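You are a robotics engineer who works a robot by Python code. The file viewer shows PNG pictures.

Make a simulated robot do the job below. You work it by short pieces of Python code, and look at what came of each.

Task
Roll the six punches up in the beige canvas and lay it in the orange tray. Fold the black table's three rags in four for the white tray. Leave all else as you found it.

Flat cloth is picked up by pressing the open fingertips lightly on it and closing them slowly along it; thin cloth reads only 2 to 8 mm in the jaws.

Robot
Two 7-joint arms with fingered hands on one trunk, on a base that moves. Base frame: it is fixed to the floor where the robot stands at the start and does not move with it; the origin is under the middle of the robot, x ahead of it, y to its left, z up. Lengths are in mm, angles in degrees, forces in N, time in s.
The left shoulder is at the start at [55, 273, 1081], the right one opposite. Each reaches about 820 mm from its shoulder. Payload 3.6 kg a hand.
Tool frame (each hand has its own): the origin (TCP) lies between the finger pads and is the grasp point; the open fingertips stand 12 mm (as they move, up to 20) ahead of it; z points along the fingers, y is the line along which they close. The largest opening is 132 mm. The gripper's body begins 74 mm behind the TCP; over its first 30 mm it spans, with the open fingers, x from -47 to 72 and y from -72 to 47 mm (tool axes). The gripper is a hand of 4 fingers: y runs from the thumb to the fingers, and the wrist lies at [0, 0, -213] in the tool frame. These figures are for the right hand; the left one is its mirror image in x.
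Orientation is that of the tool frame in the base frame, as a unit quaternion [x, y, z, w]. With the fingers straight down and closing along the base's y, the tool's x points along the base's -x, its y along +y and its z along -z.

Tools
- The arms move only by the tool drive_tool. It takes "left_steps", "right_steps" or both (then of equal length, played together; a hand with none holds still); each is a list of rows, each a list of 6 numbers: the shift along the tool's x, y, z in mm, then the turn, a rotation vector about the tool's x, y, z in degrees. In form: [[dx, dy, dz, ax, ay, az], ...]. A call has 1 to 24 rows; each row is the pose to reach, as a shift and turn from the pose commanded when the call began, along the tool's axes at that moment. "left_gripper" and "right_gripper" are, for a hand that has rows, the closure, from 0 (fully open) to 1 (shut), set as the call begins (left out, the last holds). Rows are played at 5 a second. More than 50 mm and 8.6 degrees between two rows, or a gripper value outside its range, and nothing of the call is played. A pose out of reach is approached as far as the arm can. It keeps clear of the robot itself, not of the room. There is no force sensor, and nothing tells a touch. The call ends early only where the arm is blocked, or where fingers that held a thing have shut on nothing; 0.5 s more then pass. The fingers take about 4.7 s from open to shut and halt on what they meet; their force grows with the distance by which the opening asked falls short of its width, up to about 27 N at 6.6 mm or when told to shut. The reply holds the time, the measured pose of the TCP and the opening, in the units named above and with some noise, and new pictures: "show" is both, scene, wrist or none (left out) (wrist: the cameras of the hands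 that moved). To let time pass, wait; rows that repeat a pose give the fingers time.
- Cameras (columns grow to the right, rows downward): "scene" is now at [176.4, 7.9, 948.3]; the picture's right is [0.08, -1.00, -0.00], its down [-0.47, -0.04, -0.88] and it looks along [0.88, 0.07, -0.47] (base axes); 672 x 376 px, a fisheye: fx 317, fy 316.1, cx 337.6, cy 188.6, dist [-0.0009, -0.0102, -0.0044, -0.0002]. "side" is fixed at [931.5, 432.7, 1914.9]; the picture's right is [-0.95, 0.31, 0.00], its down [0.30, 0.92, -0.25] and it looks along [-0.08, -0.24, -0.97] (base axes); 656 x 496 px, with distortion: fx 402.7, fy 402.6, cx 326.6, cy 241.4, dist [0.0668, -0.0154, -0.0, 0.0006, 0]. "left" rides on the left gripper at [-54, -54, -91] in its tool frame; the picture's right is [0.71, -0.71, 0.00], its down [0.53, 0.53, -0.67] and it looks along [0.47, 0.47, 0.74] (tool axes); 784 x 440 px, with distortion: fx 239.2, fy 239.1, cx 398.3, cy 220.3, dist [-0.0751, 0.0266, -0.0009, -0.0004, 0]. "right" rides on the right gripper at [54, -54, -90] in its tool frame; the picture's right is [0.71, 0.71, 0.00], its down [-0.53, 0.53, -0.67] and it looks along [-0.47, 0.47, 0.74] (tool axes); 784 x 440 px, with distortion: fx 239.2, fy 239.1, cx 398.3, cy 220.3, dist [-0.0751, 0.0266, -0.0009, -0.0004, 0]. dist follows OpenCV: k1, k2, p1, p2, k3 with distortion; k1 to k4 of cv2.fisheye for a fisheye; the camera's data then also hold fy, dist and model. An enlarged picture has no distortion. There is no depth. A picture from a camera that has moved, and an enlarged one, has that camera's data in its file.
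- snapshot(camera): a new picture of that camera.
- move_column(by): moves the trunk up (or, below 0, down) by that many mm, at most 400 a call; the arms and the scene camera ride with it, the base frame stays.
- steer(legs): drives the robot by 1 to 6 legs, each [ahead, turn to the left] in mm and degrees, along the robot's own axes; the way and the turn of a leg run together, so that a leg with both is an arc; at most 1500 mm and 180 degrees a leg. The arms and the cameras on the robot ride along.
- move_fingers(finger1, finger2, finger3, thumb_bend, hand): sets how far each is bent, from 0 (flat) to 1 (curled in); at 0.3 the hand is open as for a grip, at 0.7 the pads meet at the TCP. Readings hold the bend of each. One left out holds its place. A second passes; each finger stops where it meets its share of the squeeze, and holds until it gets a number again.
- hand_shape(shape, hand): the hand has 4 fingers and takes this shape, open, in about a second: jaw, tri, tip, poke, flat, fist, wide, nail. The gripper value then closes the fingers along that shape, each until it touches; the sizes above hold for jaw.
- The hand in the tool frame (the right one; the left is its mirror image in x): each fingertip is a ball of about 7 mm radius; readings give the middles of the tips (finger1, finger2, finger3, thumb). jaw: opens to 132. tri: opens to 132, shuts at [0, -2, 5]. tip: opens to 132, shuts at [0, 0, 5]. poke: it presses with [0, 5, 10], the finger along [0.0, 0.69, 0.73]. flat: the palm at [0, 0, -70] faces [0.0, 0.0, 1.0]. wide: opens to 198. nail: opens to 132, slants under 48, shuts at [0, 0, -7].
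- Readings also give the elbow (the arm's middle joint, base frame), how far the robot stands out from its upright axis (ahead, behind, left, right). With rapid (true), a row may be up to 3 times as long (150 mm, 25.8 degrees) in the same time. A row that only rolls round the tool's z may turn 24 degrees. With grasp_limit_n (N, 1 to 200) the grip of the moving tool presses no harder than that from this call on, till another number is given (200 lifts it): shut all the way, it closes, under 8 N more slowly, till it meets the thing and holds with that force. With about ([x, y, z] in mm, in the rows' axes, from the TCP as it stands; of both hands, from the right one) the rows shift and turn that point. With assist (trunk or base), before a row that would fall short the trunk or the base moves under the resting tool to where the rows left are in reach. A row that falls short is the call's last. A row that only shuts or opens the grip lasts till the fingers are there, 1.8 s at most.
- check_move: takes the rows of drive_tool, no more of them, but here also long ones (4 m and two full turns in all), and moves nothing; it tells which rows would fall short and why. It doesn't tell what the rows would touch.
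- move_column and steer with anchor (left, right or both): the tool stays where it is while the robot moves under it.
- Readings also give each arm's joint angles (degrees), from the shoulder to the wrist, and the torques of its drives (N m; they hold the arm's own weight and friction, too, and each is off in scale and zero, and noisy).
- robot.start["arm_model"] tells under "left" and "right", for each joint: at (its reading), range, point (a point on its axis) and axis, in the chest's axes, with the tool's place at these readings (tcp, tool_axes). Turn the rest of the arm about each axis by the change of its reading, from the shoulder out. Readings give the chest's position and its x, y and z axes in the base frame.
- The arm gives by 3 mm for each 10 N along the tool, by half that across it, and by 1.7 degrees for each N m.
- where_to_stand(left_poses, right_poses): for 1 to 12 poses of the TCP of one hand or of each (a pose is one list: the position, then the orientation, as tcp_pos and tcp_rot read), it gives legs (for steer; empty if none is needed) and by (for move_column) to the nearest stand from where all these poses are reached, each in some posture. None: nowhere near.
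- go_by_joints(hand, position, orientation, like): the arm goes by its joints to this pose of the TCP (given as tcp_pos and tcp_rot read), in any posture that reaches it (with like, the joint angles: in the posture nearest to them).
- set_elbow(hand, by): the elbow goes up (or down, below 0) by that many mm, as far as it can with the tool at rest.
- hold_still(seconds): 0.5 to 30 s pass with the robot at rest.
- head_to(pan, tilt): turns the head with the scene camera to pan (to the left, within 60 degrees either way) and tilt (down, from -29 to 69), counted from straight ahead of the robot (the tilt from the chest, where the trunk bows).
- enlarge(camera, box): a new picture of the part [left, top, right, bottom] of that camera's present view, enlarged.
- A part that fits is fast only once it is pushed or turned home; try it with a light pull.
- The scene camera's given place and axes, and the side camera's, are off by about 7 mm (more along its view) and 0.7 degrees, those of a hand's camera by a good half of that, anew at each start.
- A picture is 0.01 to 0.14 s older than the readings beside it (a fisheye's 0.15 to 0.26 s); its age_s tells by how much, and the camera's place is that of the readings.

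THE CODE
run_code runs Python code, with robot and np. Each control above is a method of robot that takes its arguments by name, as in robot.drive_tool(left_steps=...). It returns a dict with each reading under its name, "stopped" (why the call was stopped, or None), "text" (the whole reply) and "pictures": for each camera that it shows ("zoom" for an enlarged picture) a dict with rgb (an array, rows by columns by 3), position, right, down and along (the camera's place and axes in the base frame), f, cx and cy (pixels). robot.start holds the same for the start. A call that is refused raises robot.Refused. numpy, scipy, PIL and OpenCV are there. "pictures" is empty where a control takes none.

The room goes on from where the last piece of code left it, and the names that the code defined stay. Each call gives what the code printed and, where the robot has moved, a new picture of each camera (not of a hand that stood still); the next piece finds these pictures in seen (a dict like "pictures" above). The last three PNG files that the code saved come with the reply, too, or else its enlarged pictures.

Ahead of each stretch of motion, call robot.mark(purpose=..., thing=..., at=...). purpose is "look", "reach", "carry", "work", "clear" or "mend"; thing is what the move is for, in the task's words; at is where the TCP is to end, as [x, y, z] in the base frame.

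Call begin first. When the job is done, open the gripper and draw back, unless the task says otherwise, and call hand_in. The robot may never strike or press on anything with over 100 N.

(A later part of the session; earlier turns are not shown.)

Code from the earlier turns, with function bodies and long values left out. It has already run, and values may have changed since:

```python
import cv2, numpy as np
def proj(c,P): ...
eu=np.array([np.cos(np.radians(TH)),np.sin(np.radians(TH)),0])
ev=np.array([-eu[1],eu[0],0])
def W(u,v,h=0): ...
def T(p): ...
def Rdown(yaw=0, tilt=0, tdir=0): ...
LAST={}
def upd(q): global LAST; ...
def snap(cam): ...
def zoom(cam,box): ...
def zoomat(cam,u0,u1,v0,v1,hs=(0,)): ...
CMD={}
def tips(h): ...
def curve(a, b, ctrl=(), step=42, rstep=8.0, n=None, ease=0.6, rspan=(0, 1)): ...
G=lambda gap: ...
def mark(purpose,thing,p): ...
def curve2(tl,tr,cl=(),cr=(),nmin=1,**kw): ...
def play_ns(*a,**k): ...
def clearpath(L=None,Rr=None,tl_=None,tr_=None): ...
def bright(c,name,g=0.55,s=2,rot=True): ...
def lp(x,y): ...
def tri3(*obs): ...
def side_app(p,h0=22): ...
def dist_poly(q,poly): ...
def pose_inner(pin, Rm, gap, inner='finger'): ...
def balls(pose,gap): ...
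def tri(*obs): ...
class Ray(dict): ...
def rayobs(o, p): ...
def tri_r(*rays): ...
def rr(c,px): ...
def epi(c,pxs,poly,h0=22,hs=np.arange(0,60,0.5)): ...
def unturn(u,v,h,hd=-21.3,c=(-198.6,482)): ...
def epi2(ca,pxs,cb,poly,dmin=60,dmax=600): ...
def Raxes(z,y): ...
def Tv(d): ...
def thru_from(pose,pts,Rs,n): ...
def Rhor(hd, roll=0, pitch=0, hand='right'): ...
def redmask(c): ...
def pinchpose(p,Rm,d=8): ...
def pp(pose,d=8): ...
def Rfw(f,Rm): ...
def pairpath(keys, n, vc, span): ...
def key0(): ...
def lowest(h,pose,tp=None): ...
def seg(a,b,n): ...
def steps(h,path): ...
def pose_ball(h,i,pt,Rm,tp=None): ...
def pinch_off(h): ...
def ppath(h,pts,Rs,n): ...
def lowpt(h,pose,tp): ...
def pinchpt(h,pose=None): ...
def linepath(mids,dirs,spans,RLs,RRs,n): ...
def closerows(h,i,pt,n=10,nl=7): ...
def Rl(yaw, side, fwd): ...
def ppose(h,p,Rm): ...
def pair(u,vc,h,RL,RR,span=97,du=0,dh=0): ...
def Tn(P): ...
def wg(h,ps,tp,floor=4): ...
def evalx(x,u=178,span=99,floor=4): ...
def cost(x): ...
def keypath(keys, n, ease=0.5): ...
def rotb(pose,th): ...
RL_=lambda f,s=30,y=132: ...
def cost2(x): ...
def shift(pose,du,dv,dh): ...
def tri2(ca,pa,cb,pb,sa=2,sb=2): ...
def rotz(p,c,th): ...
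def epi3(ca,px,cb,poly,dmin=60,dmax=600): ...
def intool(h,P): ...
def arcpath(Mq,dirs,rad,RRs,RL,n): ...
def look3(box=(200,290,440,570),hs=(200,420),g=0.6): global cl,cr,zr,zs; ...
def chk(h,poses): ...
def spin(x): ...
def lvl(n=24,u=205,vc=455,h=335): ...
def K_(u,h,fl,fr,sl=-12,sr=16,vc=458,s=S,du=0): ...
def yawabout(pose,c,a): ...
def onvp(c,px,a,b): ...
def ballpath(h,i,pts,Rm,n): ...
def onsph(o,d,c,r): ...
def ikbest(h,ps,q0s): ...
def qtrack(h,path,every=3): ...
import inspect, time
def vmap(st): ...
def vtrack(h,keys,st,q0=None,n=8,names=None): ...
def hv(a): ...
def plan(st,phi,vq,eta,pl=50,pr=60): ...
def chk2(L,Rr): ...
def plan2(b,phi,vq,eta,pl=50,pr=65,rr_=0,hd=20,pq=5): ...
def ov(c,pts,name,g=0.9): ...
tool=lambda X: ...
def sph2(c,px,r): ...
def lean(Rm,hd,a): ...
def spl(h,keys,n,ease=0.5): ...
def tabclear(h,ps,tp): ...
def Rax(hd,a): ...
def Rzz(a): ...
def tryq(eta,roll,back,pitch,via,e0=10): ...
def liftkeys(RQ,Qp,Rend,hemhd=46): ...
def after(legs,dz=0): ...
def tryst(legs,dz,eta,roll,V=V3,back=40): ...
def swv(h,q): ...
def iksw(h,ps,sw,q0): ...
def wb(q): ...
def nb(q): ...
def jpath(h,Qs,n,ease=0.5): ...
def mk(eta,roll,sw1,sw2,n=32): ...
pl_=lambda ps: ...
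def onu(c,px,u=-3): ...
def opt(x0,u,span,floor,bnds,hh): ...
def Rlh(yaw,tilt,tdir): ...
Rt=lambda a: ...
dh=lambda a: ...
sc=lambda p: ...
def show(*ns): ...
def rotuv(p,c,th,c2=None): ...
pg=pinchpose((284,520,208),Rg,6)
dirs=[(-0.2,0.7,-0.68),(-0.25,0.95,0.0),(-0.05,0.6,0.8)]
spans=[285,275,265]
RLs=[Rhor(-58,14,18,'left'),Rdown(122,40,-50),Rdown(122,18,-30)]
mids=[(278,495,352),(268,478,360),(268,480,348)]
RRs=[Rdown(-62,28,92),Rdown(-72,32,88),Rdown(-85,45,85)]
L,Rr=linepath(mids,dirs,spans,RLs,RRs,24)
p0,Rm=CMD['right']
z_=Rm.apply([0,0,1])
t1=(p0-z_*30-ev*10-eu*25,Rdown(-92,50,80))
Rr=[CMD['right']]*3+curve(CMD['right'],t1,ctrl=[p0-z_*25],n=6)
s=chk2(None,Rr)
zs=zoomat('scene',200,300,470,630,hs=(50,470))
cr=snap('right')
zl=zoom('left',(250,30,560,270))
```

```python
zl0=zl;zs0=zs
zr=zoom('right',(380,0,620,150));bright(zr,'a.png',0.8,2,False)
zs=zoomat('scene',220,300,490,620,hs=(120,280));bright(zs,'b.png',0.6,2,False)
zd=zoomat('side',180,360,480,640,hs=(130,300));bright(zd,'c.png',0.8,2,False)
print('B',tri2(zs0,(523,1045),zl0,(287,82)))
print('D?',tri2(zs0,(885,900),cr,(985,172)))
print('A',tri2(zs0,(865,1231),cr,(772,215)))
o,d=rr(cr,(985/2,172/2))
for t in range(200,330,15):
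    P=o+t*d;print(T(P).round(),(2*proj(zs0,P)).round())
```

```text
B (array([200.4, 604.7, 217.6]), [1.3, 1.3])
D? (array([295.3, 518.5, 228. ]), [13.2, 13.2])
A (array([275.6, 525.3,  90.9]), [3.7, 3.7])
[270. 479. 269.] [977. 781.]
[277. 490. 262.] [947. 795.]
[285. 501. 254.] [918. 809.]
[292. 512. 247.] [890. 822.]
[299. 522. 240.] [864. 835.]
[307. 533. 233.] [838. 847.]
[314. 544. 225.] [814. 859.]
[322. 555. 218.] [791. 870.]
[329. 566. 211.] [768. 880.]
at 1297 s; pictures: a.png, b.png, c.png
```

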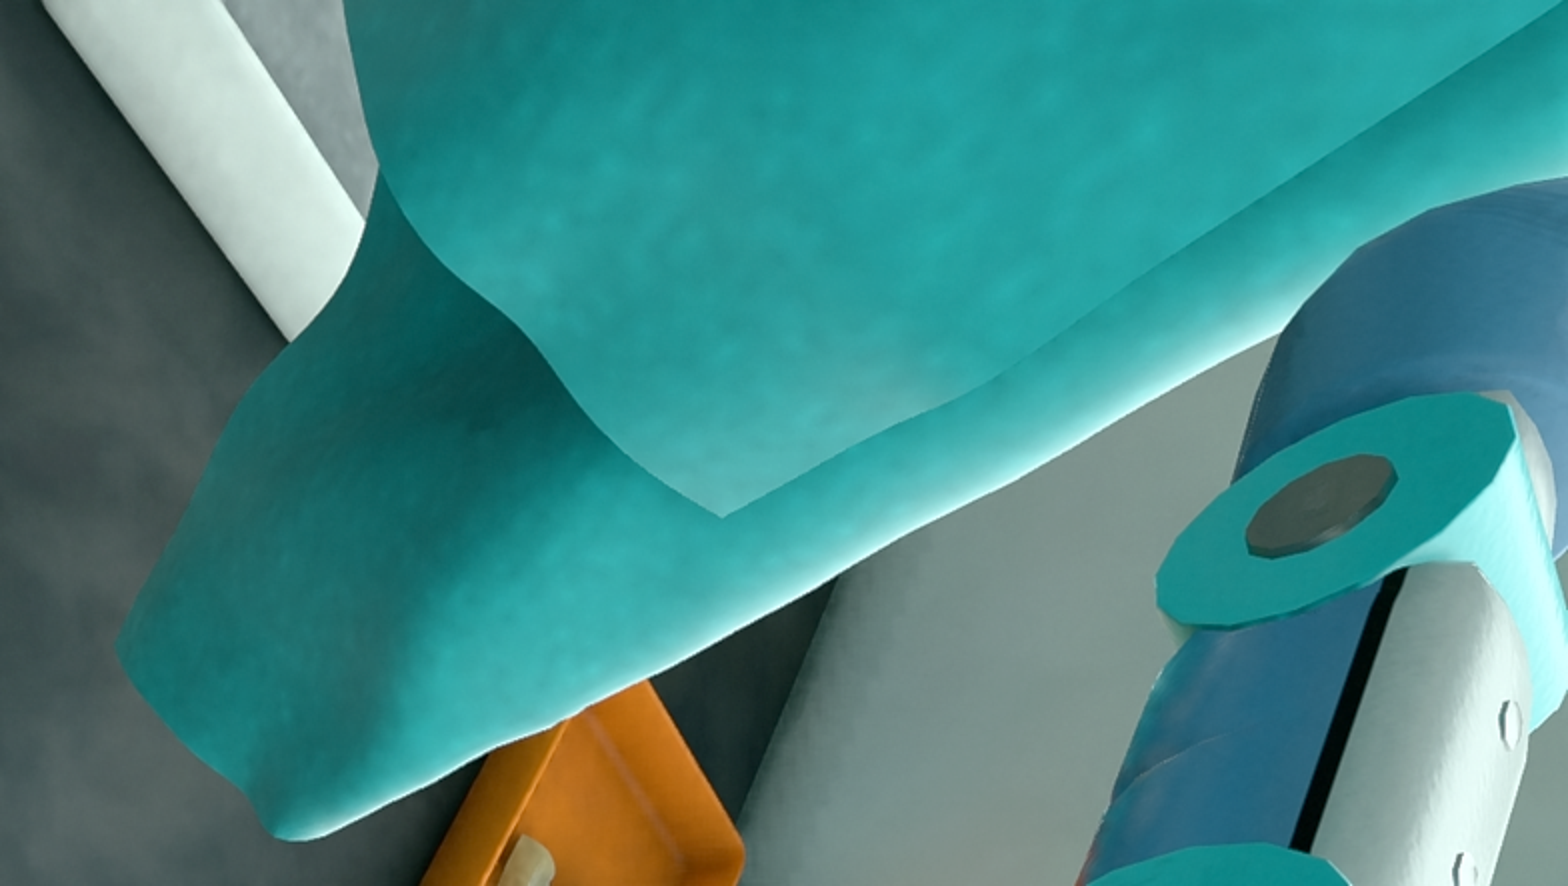

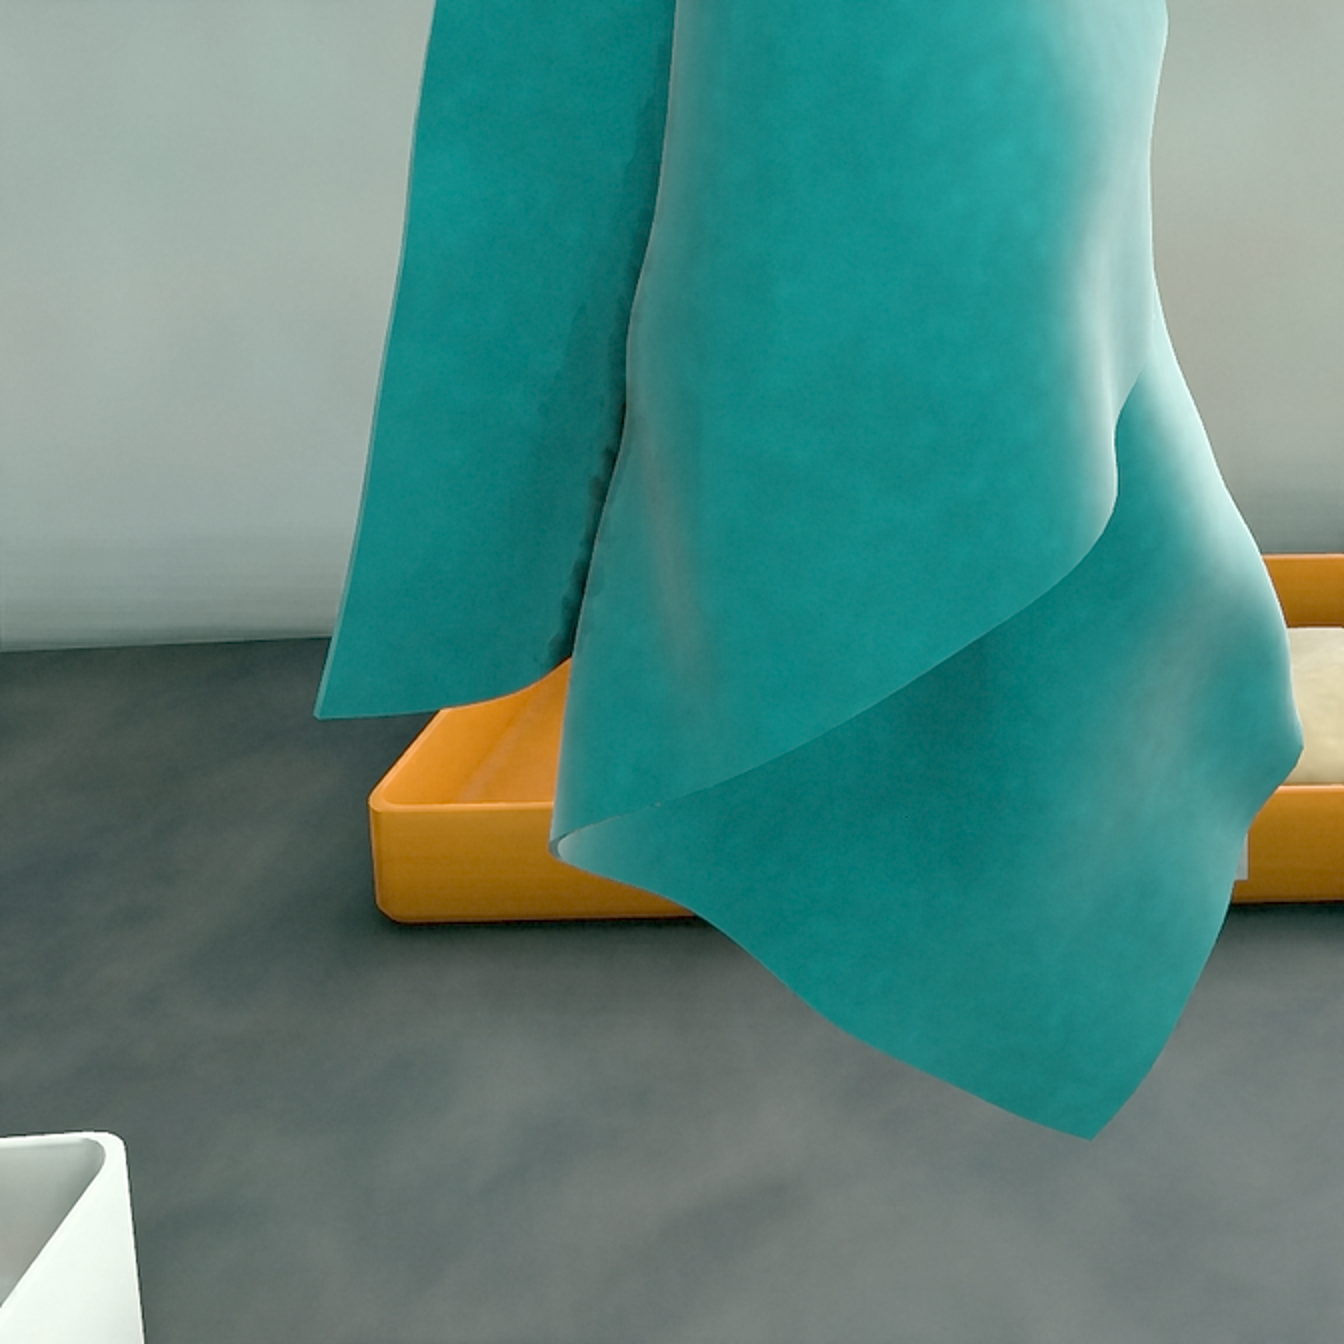

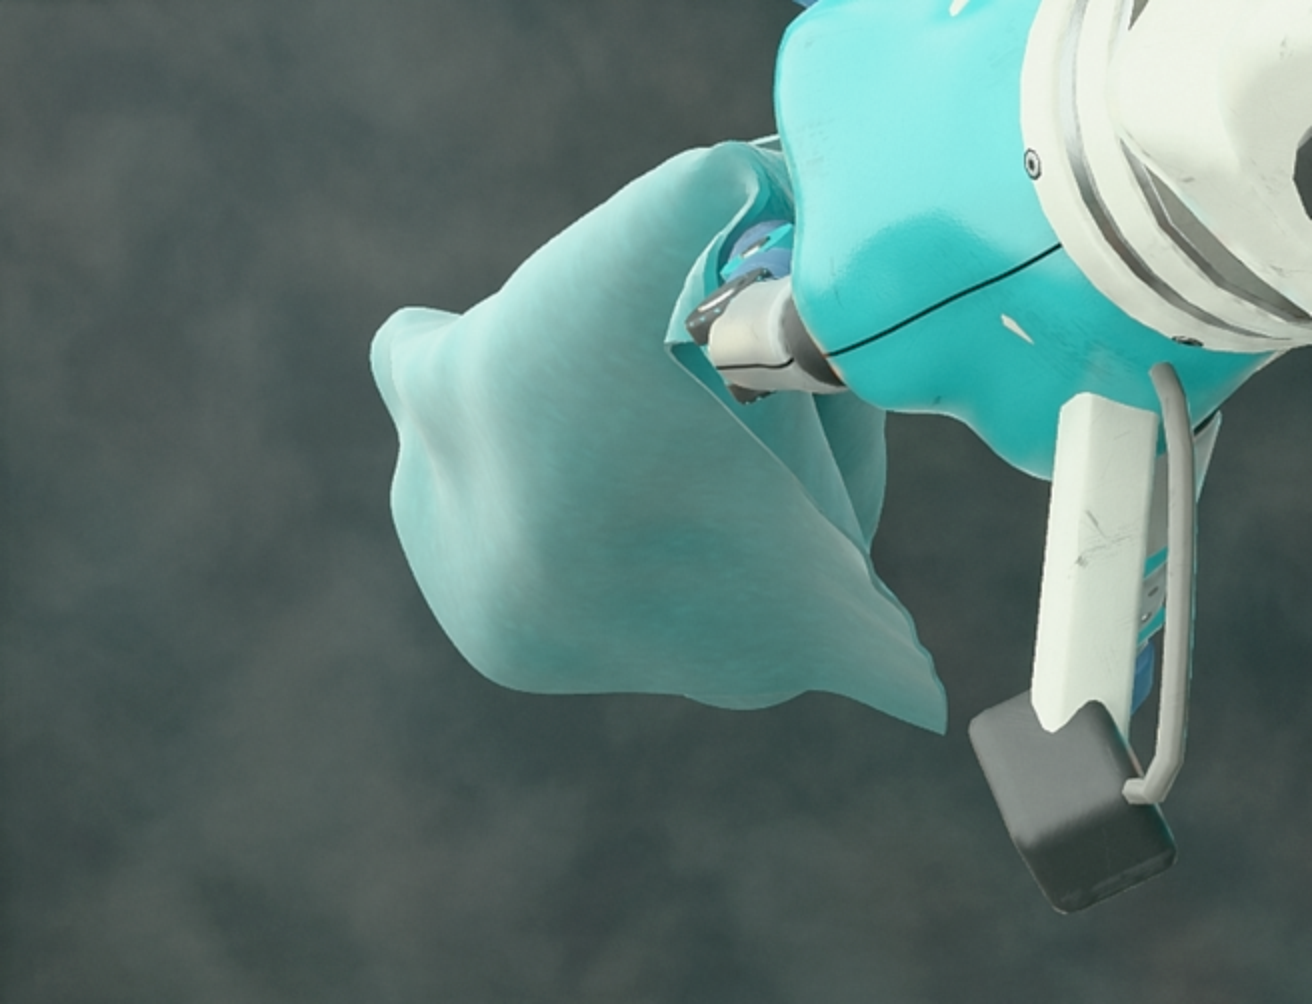

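```python
print('BA hem');epi2(zd,sc([(945,733),(900,718),(850,697),(810,690)]),zs,sc([(315,717),(380,716),(450,707),(520,692),(570,660)]),600,1200)
print('BC hem');epi2(zd,sc([(945,733),(940,680),(915,625),(870,560)]),zs,sc([(315,717),(345,600),(372,450),(398,280),(415,120),(435,0)]),600,1200)
P0=pinchpt('left');cp=np.array(LAST['chest position']);ca=LAST['chest axes']
for P1,a,td in [((280,585,445),85,15),((285,590,440),90,20)]:
    tl=ppose('left',P1,Rdown(122+a,20,td));Bn=rotuv((200,605,218),P0,a,P1)
    Rg=Rhor(72,190,6);pg=pinchpose(Bn+hv(72)*14+[0,0,15],Rg,6);tr=(pg[0]-Rg.apply([0,0,70]),Rg)
    L,Rr=curve2(tl,tr,rstep=4.2);print(Bn.round(),len(L),chk2(L,Rr+[pg])[:500],min(clearpath(L,Rr)))
qtrack('left',L,5);qtrack('right',Rr+[pg],4)
```

```text
BA hem
[472.5, 366.5] 12.8 [202.5 610.5 215.6]
[450.0, 359.0] 0.8 [210.7 605.6 210.6]
[425.0, 348.5] 0.5 [220.1 599.3 206.1]
[405.0, 345.0] 0.5 [228.  596.3 202.6]
BC hem
[472.5, 366.5] 12.8 [202.5 610.5 215.6]
[470.0, 340.0] 0.1 [206.8 602.5 240.1]
[457.5, 312.5] 0.0 [219.8 597.9 288.1]
[435.0, 280.0] 52.3 [229.2 586.2 300.7]
[228. 529. 209.] 23 right hand would fall short: row 10, 11, 12, 13, 14, 15, 16, 17, 18 (row 10: joint 4 at its end (1 is at the shoulder); short by 7.0 mm and 2.0 degrees; another posture of the arm reaches the last pose; with assist the robot looks for a place from which the ro 114
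Traceback (most recent call last):
  File "code643", line 7, in <module>
    L,Rr=curve2(tl,tr,rstep=4.2);print(Bn.round(),len(L),chk2(L,Rr+[pg])[:500],min(clearpath(L,Rr)))
                                                         ~~~~^^^^^^^^^^^
  File "code556", line 7, in chk2
    t=robot.check_move(**a)['text']; return '\n'.join(l[:260] for l in t.split('\n') if 'fingertips' not in l)
      ~~~~~~~~~~~~~~~~^^^^^
Refused: the rows must be a list of 1 to 24 entries
at 1297 s; pictures: scene, side
```

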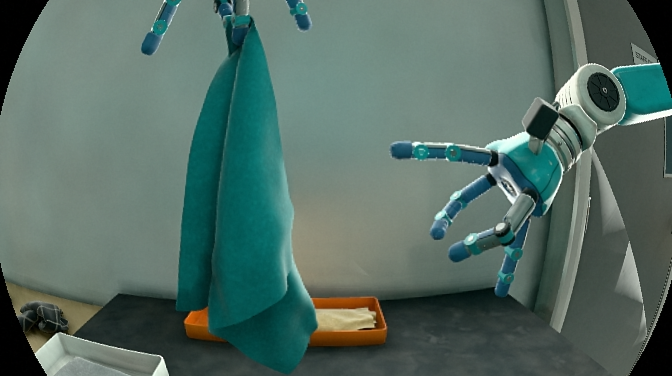

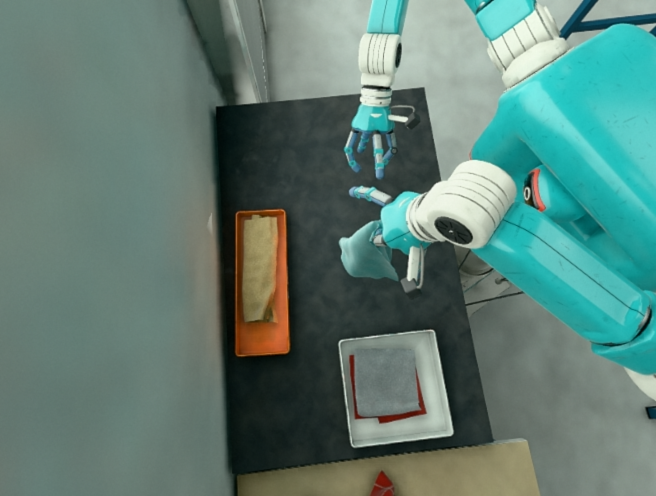

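```python
P1,a,td=(292,598,408),86,15
tl=ppose('left',P1,Rdown(122+a,20,td));Bn=rotuv((201,607,217),P0,a,P1)
Rg=Rhor(66,180,4);pg=pinchpose(Bn+hv(62)*18+[0,0,9],Rg,6);tr=(pg[0]-Rg.apply([0,0,72]),Rg)
L,Rr=curve2(tl,tr,rstep=4.4,cr=[W(235,440,200)]);print(Bn.round(),len(L),chk2(L,Rr+[pg])[:500],min(clearpath(L,Rr)))
qtrack('left',L,5);qtrack('right',Rr+[pg],3)
```

```text
[239. 542. 171.] 22 every row is in reach 115
left 4 [266. 569. 451.] [123.  17. -79.  61. -66.  80.  94.] 0.3 elbow [-21. 772. 599.] wrist [201. 594. 652.]
left 9 [273. 578. 440.] [124.  17. -83.  63. -67.  77. 115.] 0.3 elbow [-23. 771. 603.] wrist [201. 591. 640.]
left 14 [280. 588. 429.] [126.  16. -87.  63. -67.  76. 136.] 0.2 elbow [-23. 763. 605.] wrist [205. 586. 628.]
left 19 [286. 597. 418.] [127.  14. -91.  60. -66.  77. 153.] 0.1 elbow [-21. 752. 604.] wrist [214. 582. 618.]
left 21 [288. 600. 414.] [127.  13. -92.  59. -66.  77. 159.] 0.1 elbow [-19. 747. 602.] wrist [218. 581. 614.]
right 2 [240. 378. 255.] [-46. 105.  29. 140.  99. -12.  69.] 0.2 elbow [110. -39. 495.] wrist [205. 209. 379.]
right 5 [238. 394. 243.] [-64. 112.  42. 140.  -8.  -4. 170.] 35.1 elbow [129. -18. 514.] wrist [198. 222. 368.]
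right 8 [236. 411. 229.] [-64. 118.  46. 142. -35. -20. 170.] 177.5 elbow [148.   4. 526.] wrist [190. 251. 381.]
right 11 [233. 429. 216.] [-64. 126.  44. 142. -43. -39. 170.] 236.5 elbow [174.  39. 539.] wrist [183. 274. 370.]
right 14 [229. 447. 204.] [-64. 137.  43. 142. -46. -60. 170.] 283.1 elbow [200.  92. 552.] wrist [171. 303. 357.]
right 17 [224. 465. 194.] [-64. 145.  43. 142. -45. -81. 170.] 328.9 elbow [213. 132. 559.] wrist [159. 326. 351.]
right 20 [218. 482. 187.] [ -64.  145.   46.  142.  -41. -101.  170.] 397.7 elbow [212. 133. 560.] wrist [158. 335. 360.]
right 22 [245. 553. 180.] [ -64.  145.   57.  142.  -30. -107.  170.] 444.7 elbow [211. 136. 564.] wrist [148. 362. 394.]
at 1297 s; pictures: scene, side
```

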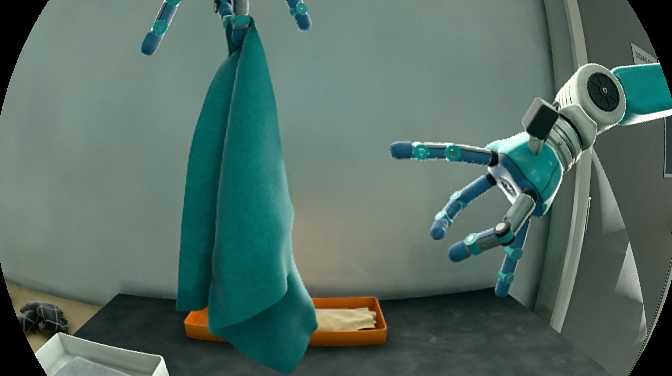

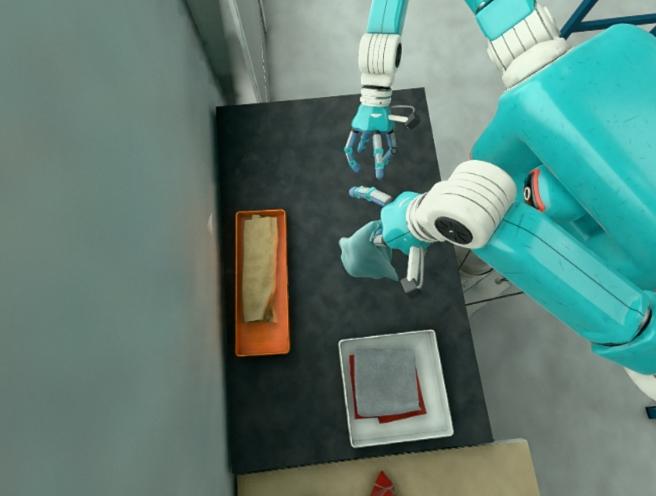

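```python
mark('reach','teal rag: second corner',pg[0]);play_ns(L,Rr,gr=G(28));time.sleep(2.9);upd(robot.hold_still(seconds=1.0))
print(T(LAST['right_elbow']) if 'right_elbow' in LAST else [k for k in LAST if 'elbow' in k])
zs=zoomat('scene',210,290,480,620,hs=(110,270));bright(zs,'a.png',0.6,2,False)
zr=zoom('right',(280,60,520,270));bright(zr,'b.png',0.7,2,False)
zd=zoomat('side',180,360,460,660,hs=(130,300));bright(zd,'c.png',0.8,2,False)
```

```text
left tcp [289.  599.9 414.3] err [ 0.8  0.1 -0. ] rot err 0.4 gap 0.0 tip h [386.  405.6 434.8 410.3] q [127.  13. -92.  58. -66.  78. 159.]
right tcp [215.8 485.5 185.8] err [-0.2 -1.6  0.6] rot err 0.5 gap 27.2 tip h [278.5 185.8  92.2 185.7] q [-15.  37. -22. 136.  31. -18.  87.]
[ -5.1  38.9 161.9]
at 1304 s; pictures: scene, right, left, side, a.png, b.png, c.png
```

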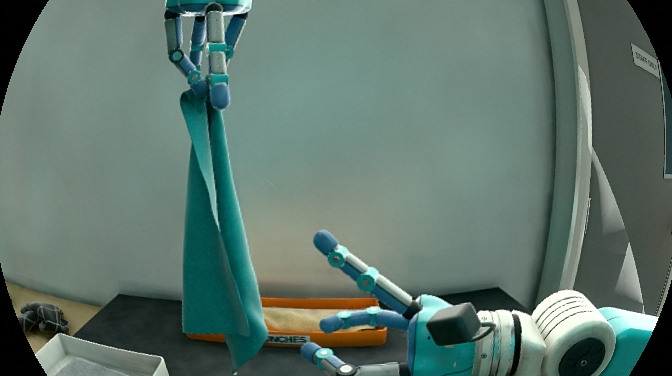

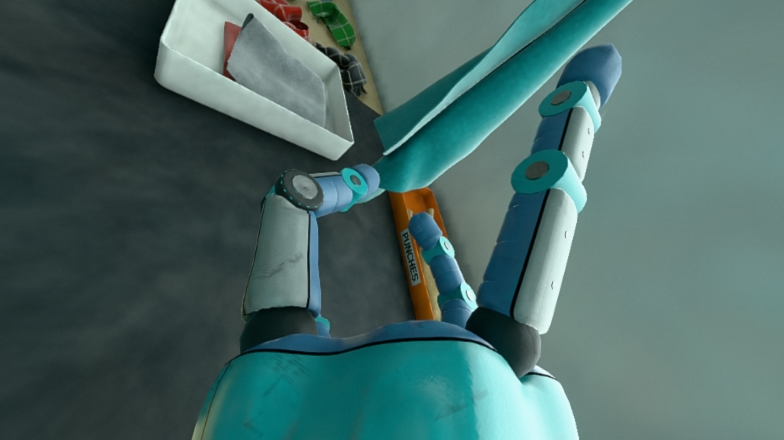

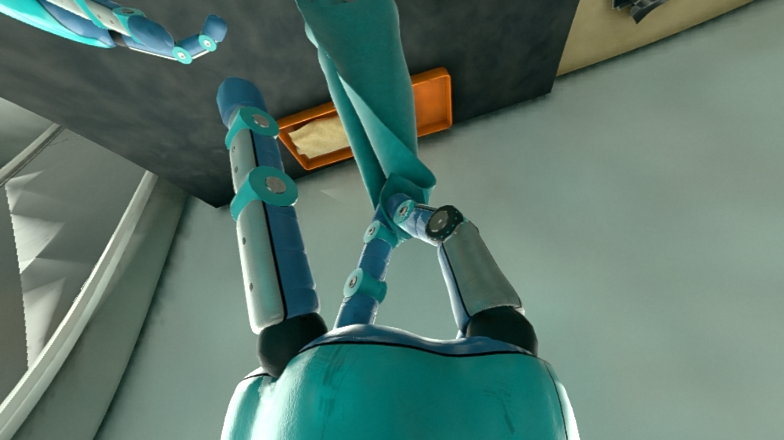

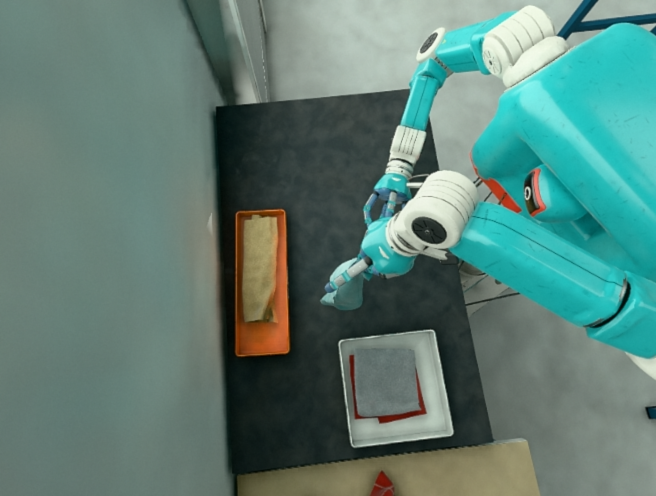

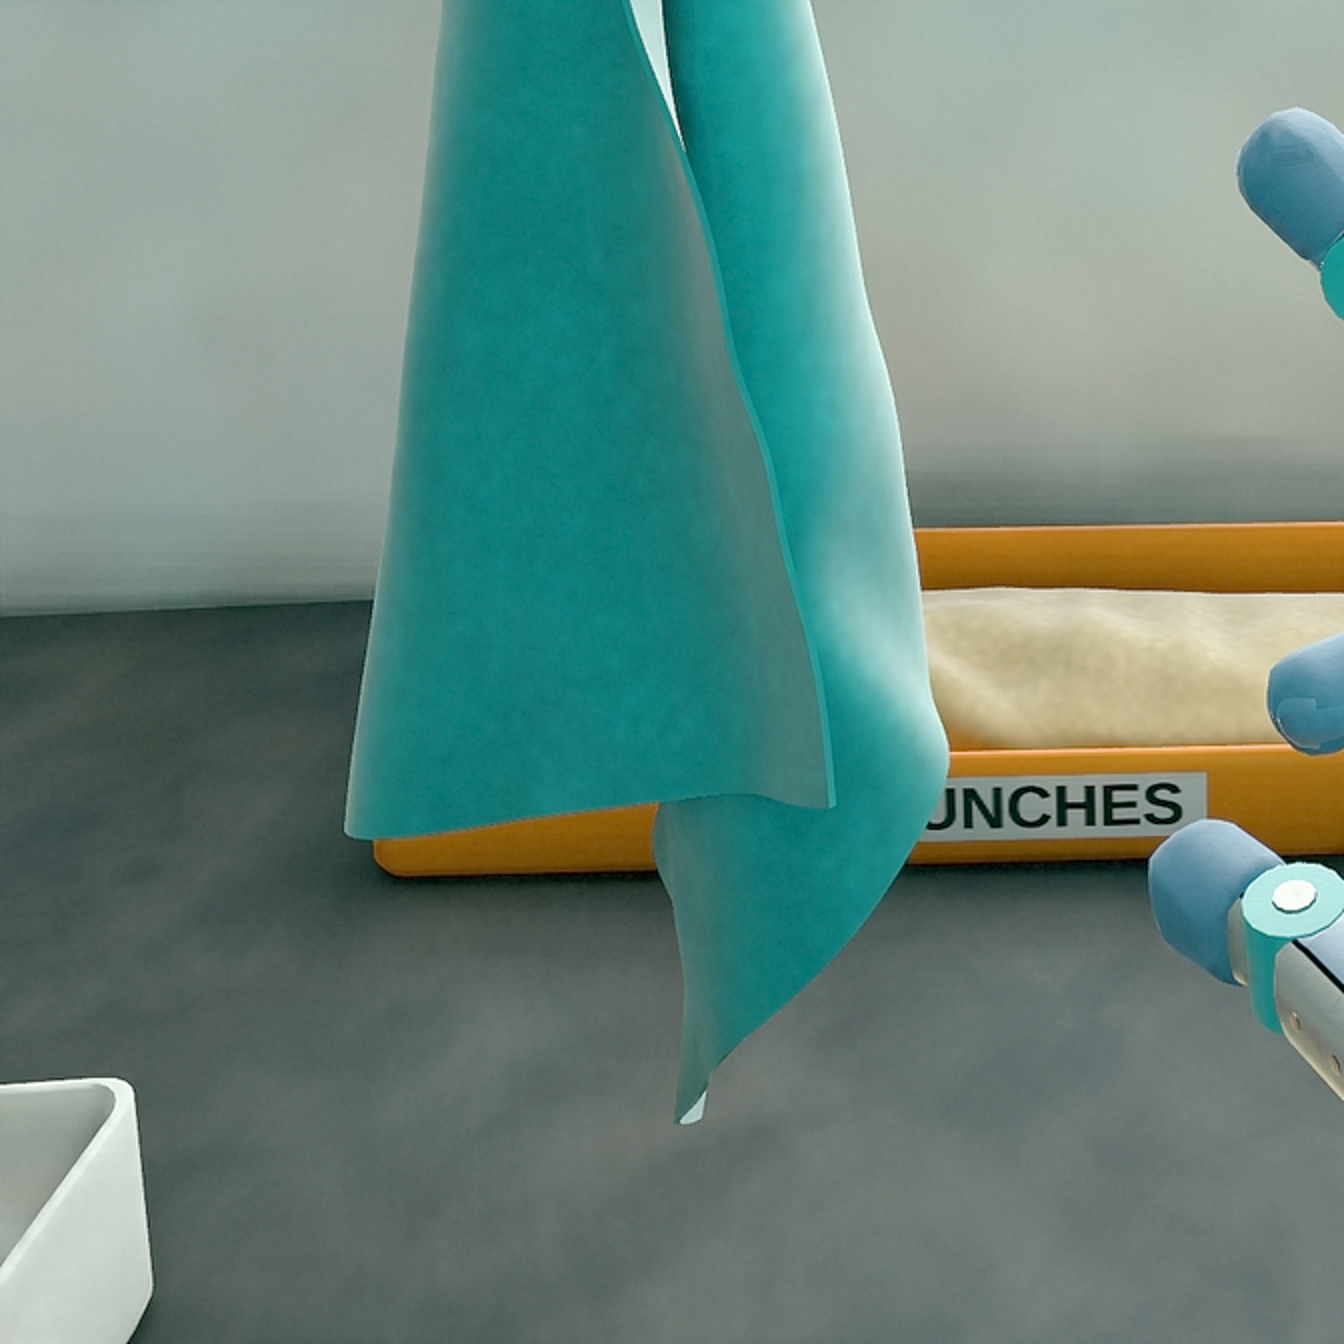

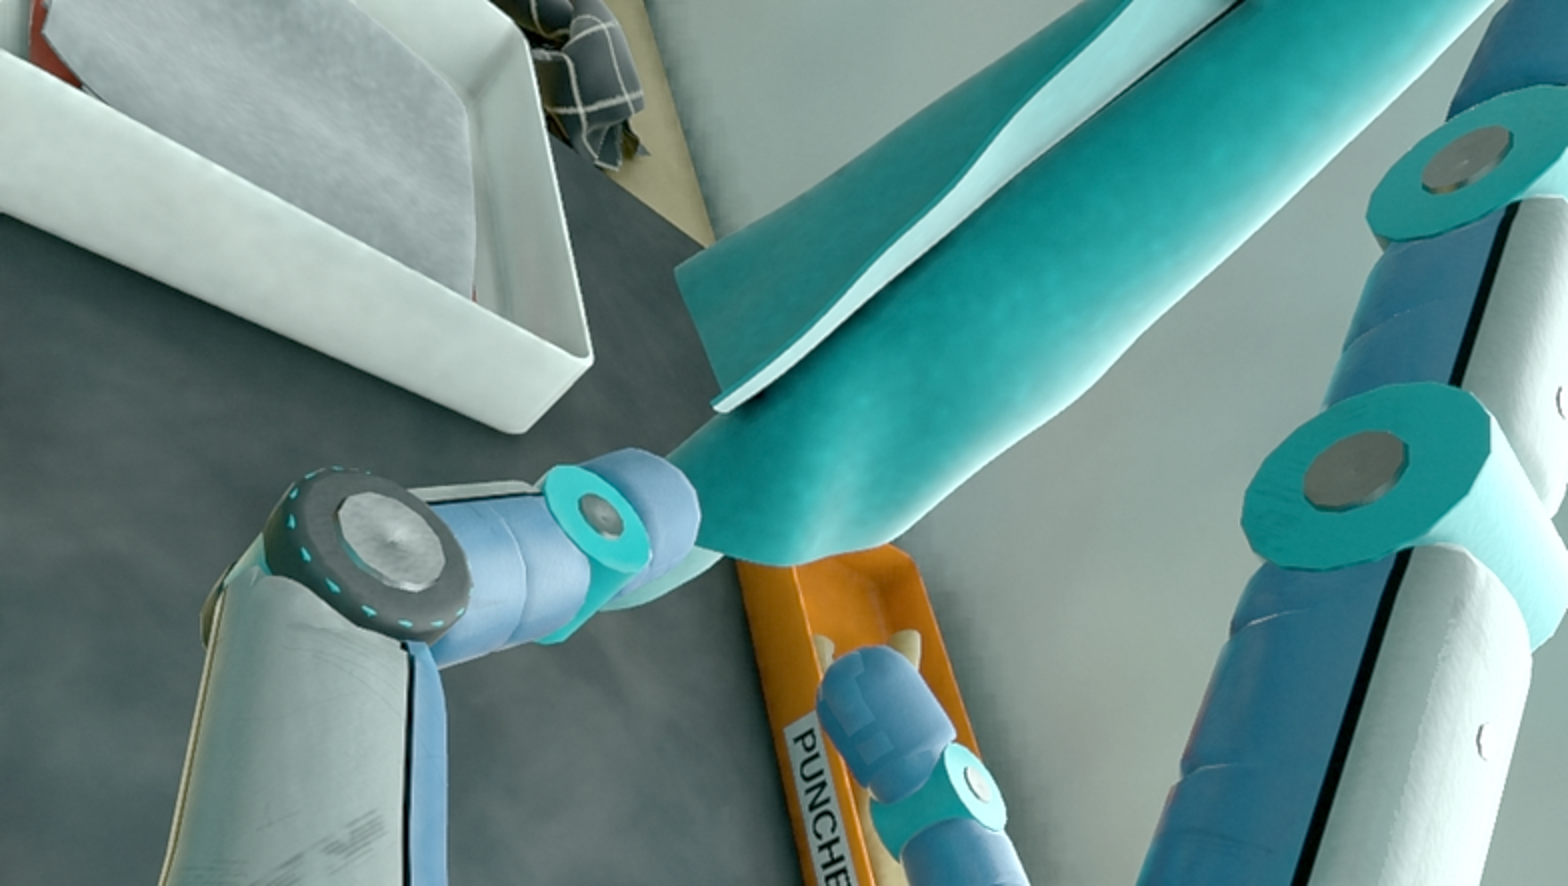

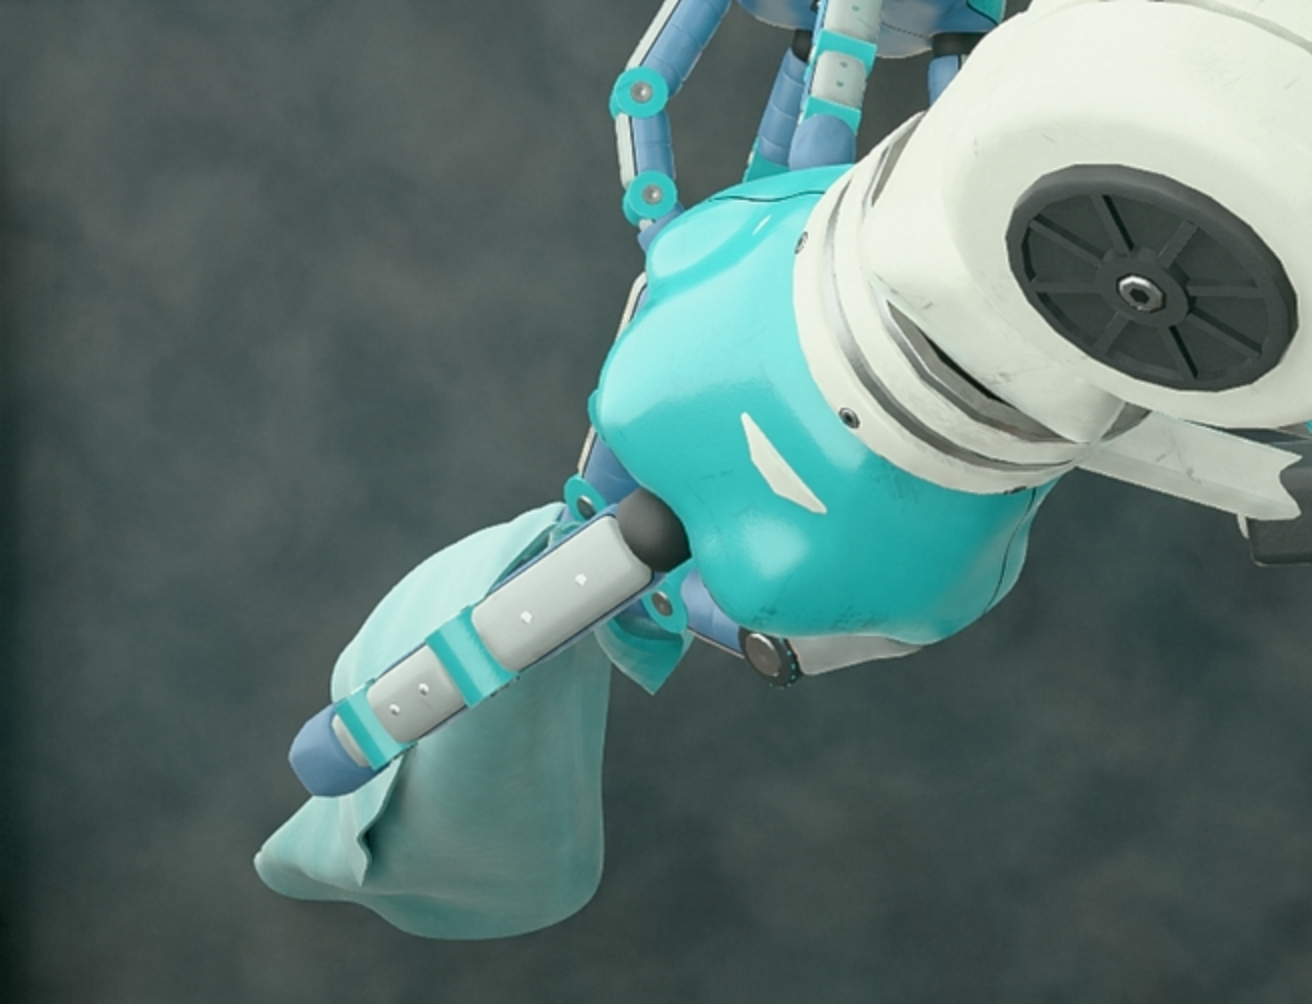

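```python
zrA=zr;zsA=zs
print('B',tri2(zs,(834,806),zr,(715,408)))
print('vert hem');epi2(zr,sc([(715,404),(770,358),(830,305),(890,248),(950,188),(1010,120),(1070,60),(1125,5)]),zs,sc([(832,806),(822,700),(795,580),(765,460),(730,350),(715,260),(680,140),(630,5)]),100,300)
print('low hem');epi2(zr,sc([(718,408),(727,402),(718,380),(700,335),(676,272)]),zs,sc([(834,806),(790,800),(750,795),(660,802),(500,822),(345,835)]),100,350)
print('lobe hem');epi2(zr,sc([(700,548),(750,562),(800,565),(880,548)]),zs,sc([(720,1065),(800,995),(880,900),(930,825),(948,760)]),100,350)
print(T(zr['position']),T(zs['position']))
```

```text
B (array([238.3, 552.5, 170.4]), [0.1, 0.1])
vert hem
[357.5, 202.0] 0.1 [237.7 552.6 171.1]
[385.0, 179.0] 0.4 [239.3 553.5 184.1]
[415.0, 152.5] 0.1 [242.1 556.3 197.1]
[445.0, 124.0] 0.0 [244.4 559.3 209.9]
[475.0, 94.0] 0.1 [246.2 562.2 222.5]
[505.0, 60.0] 0.1 [247.3 565.7 235.1]
[535.0, 30.0] 0.3 [248.9 568.3 246.5]
[562.5, 2.5] 0.3 [249.8 570.  256.4]
low hem
[359.0, 204.0] 0.0 [333.6 658.4 104.5]
[363.5, 201.0] 1.4 [254.3 569.4 162.5]
[359.0, 190.0] 0.0 [252.9 574.5 162.9]
[350.0, 167.5] 0.0 [227.6 556.5 179.2]
[338.0, 136.0] 0.0 [209.8 547.9 190.5]
lobe hem
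[350.0, 274.0] 0.2 [260.1 548.1 141.4]
[375.0, 281.0] 0.0 [267.  542.4 148. ]
[400.0, 282.5] 6.3 [276.3 541.  153.8]
[440.0, 274.0] 60.4 [287.4 540.3 167.5]
[127.1 427.7 248.8] [-19.2 494.7 349.1]
at 1304 s; pictures: none, as the robot has not moved
```

```python
Rg=Rhor(60,180,-2);pc_=np.array([249.5,567,181.5])+hv(150)*6
pg=pinchpose(pc_,Rg,6)
Rr=curve(CMD['right'],pg,ctrl=[pg[0]-Rg.apply([0,0,62]),pg[0]-Rg.apply([0,0,36])],n=9,rspan=(0,0.6))
s=chk2(None,Rr);print(s,[T(p[0]+p[1].apply(LAST['right_fingertips'][1])).round().tolist() for p in Rr])
if s.startswith('every'):
    mark('reach','teal rag: second corner',pg[0]);play_ns(None,Rr);time.sleep(0.8);print(T(tips('right')).round())
    zs=zoomat('scene',220,280,520,610,hs=(140,230));bright(zs,'a.png',0.6,2,False)
    zr=zoom('right',(290,100,500,280));bright(zr,'b.png',0.7,2,False)
```

```text
every row is in reach [[236.0, 491.0, 183.0], [236.0, 499.0, 182.0], [237.0, 508.0, 181.0], [240.0, 517.0, 181.0], [244.0, 527.0, 181.0], [249.0, 535.0, 181.0], [253.0, 544.0, 181.0], [258.0, 551.0, 181.0], [262.0, 559.0, 182.0]]
right tcp [240.2 563.8 180.6] err [-1.1 -1.  -0.7] rot err 0.6 gap 27.2 tip h [272.9 181.1  85.9 181.1] q [ -8.  16. -25. 124.  21. -18.  81.]
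[[236. 557. 273.]
 [261. 558. 181.]
 [237. 558.  86.]
 [225. 578. 181.]]
at 1307 s; pictures: scene, right, side, a.png, b.png
```

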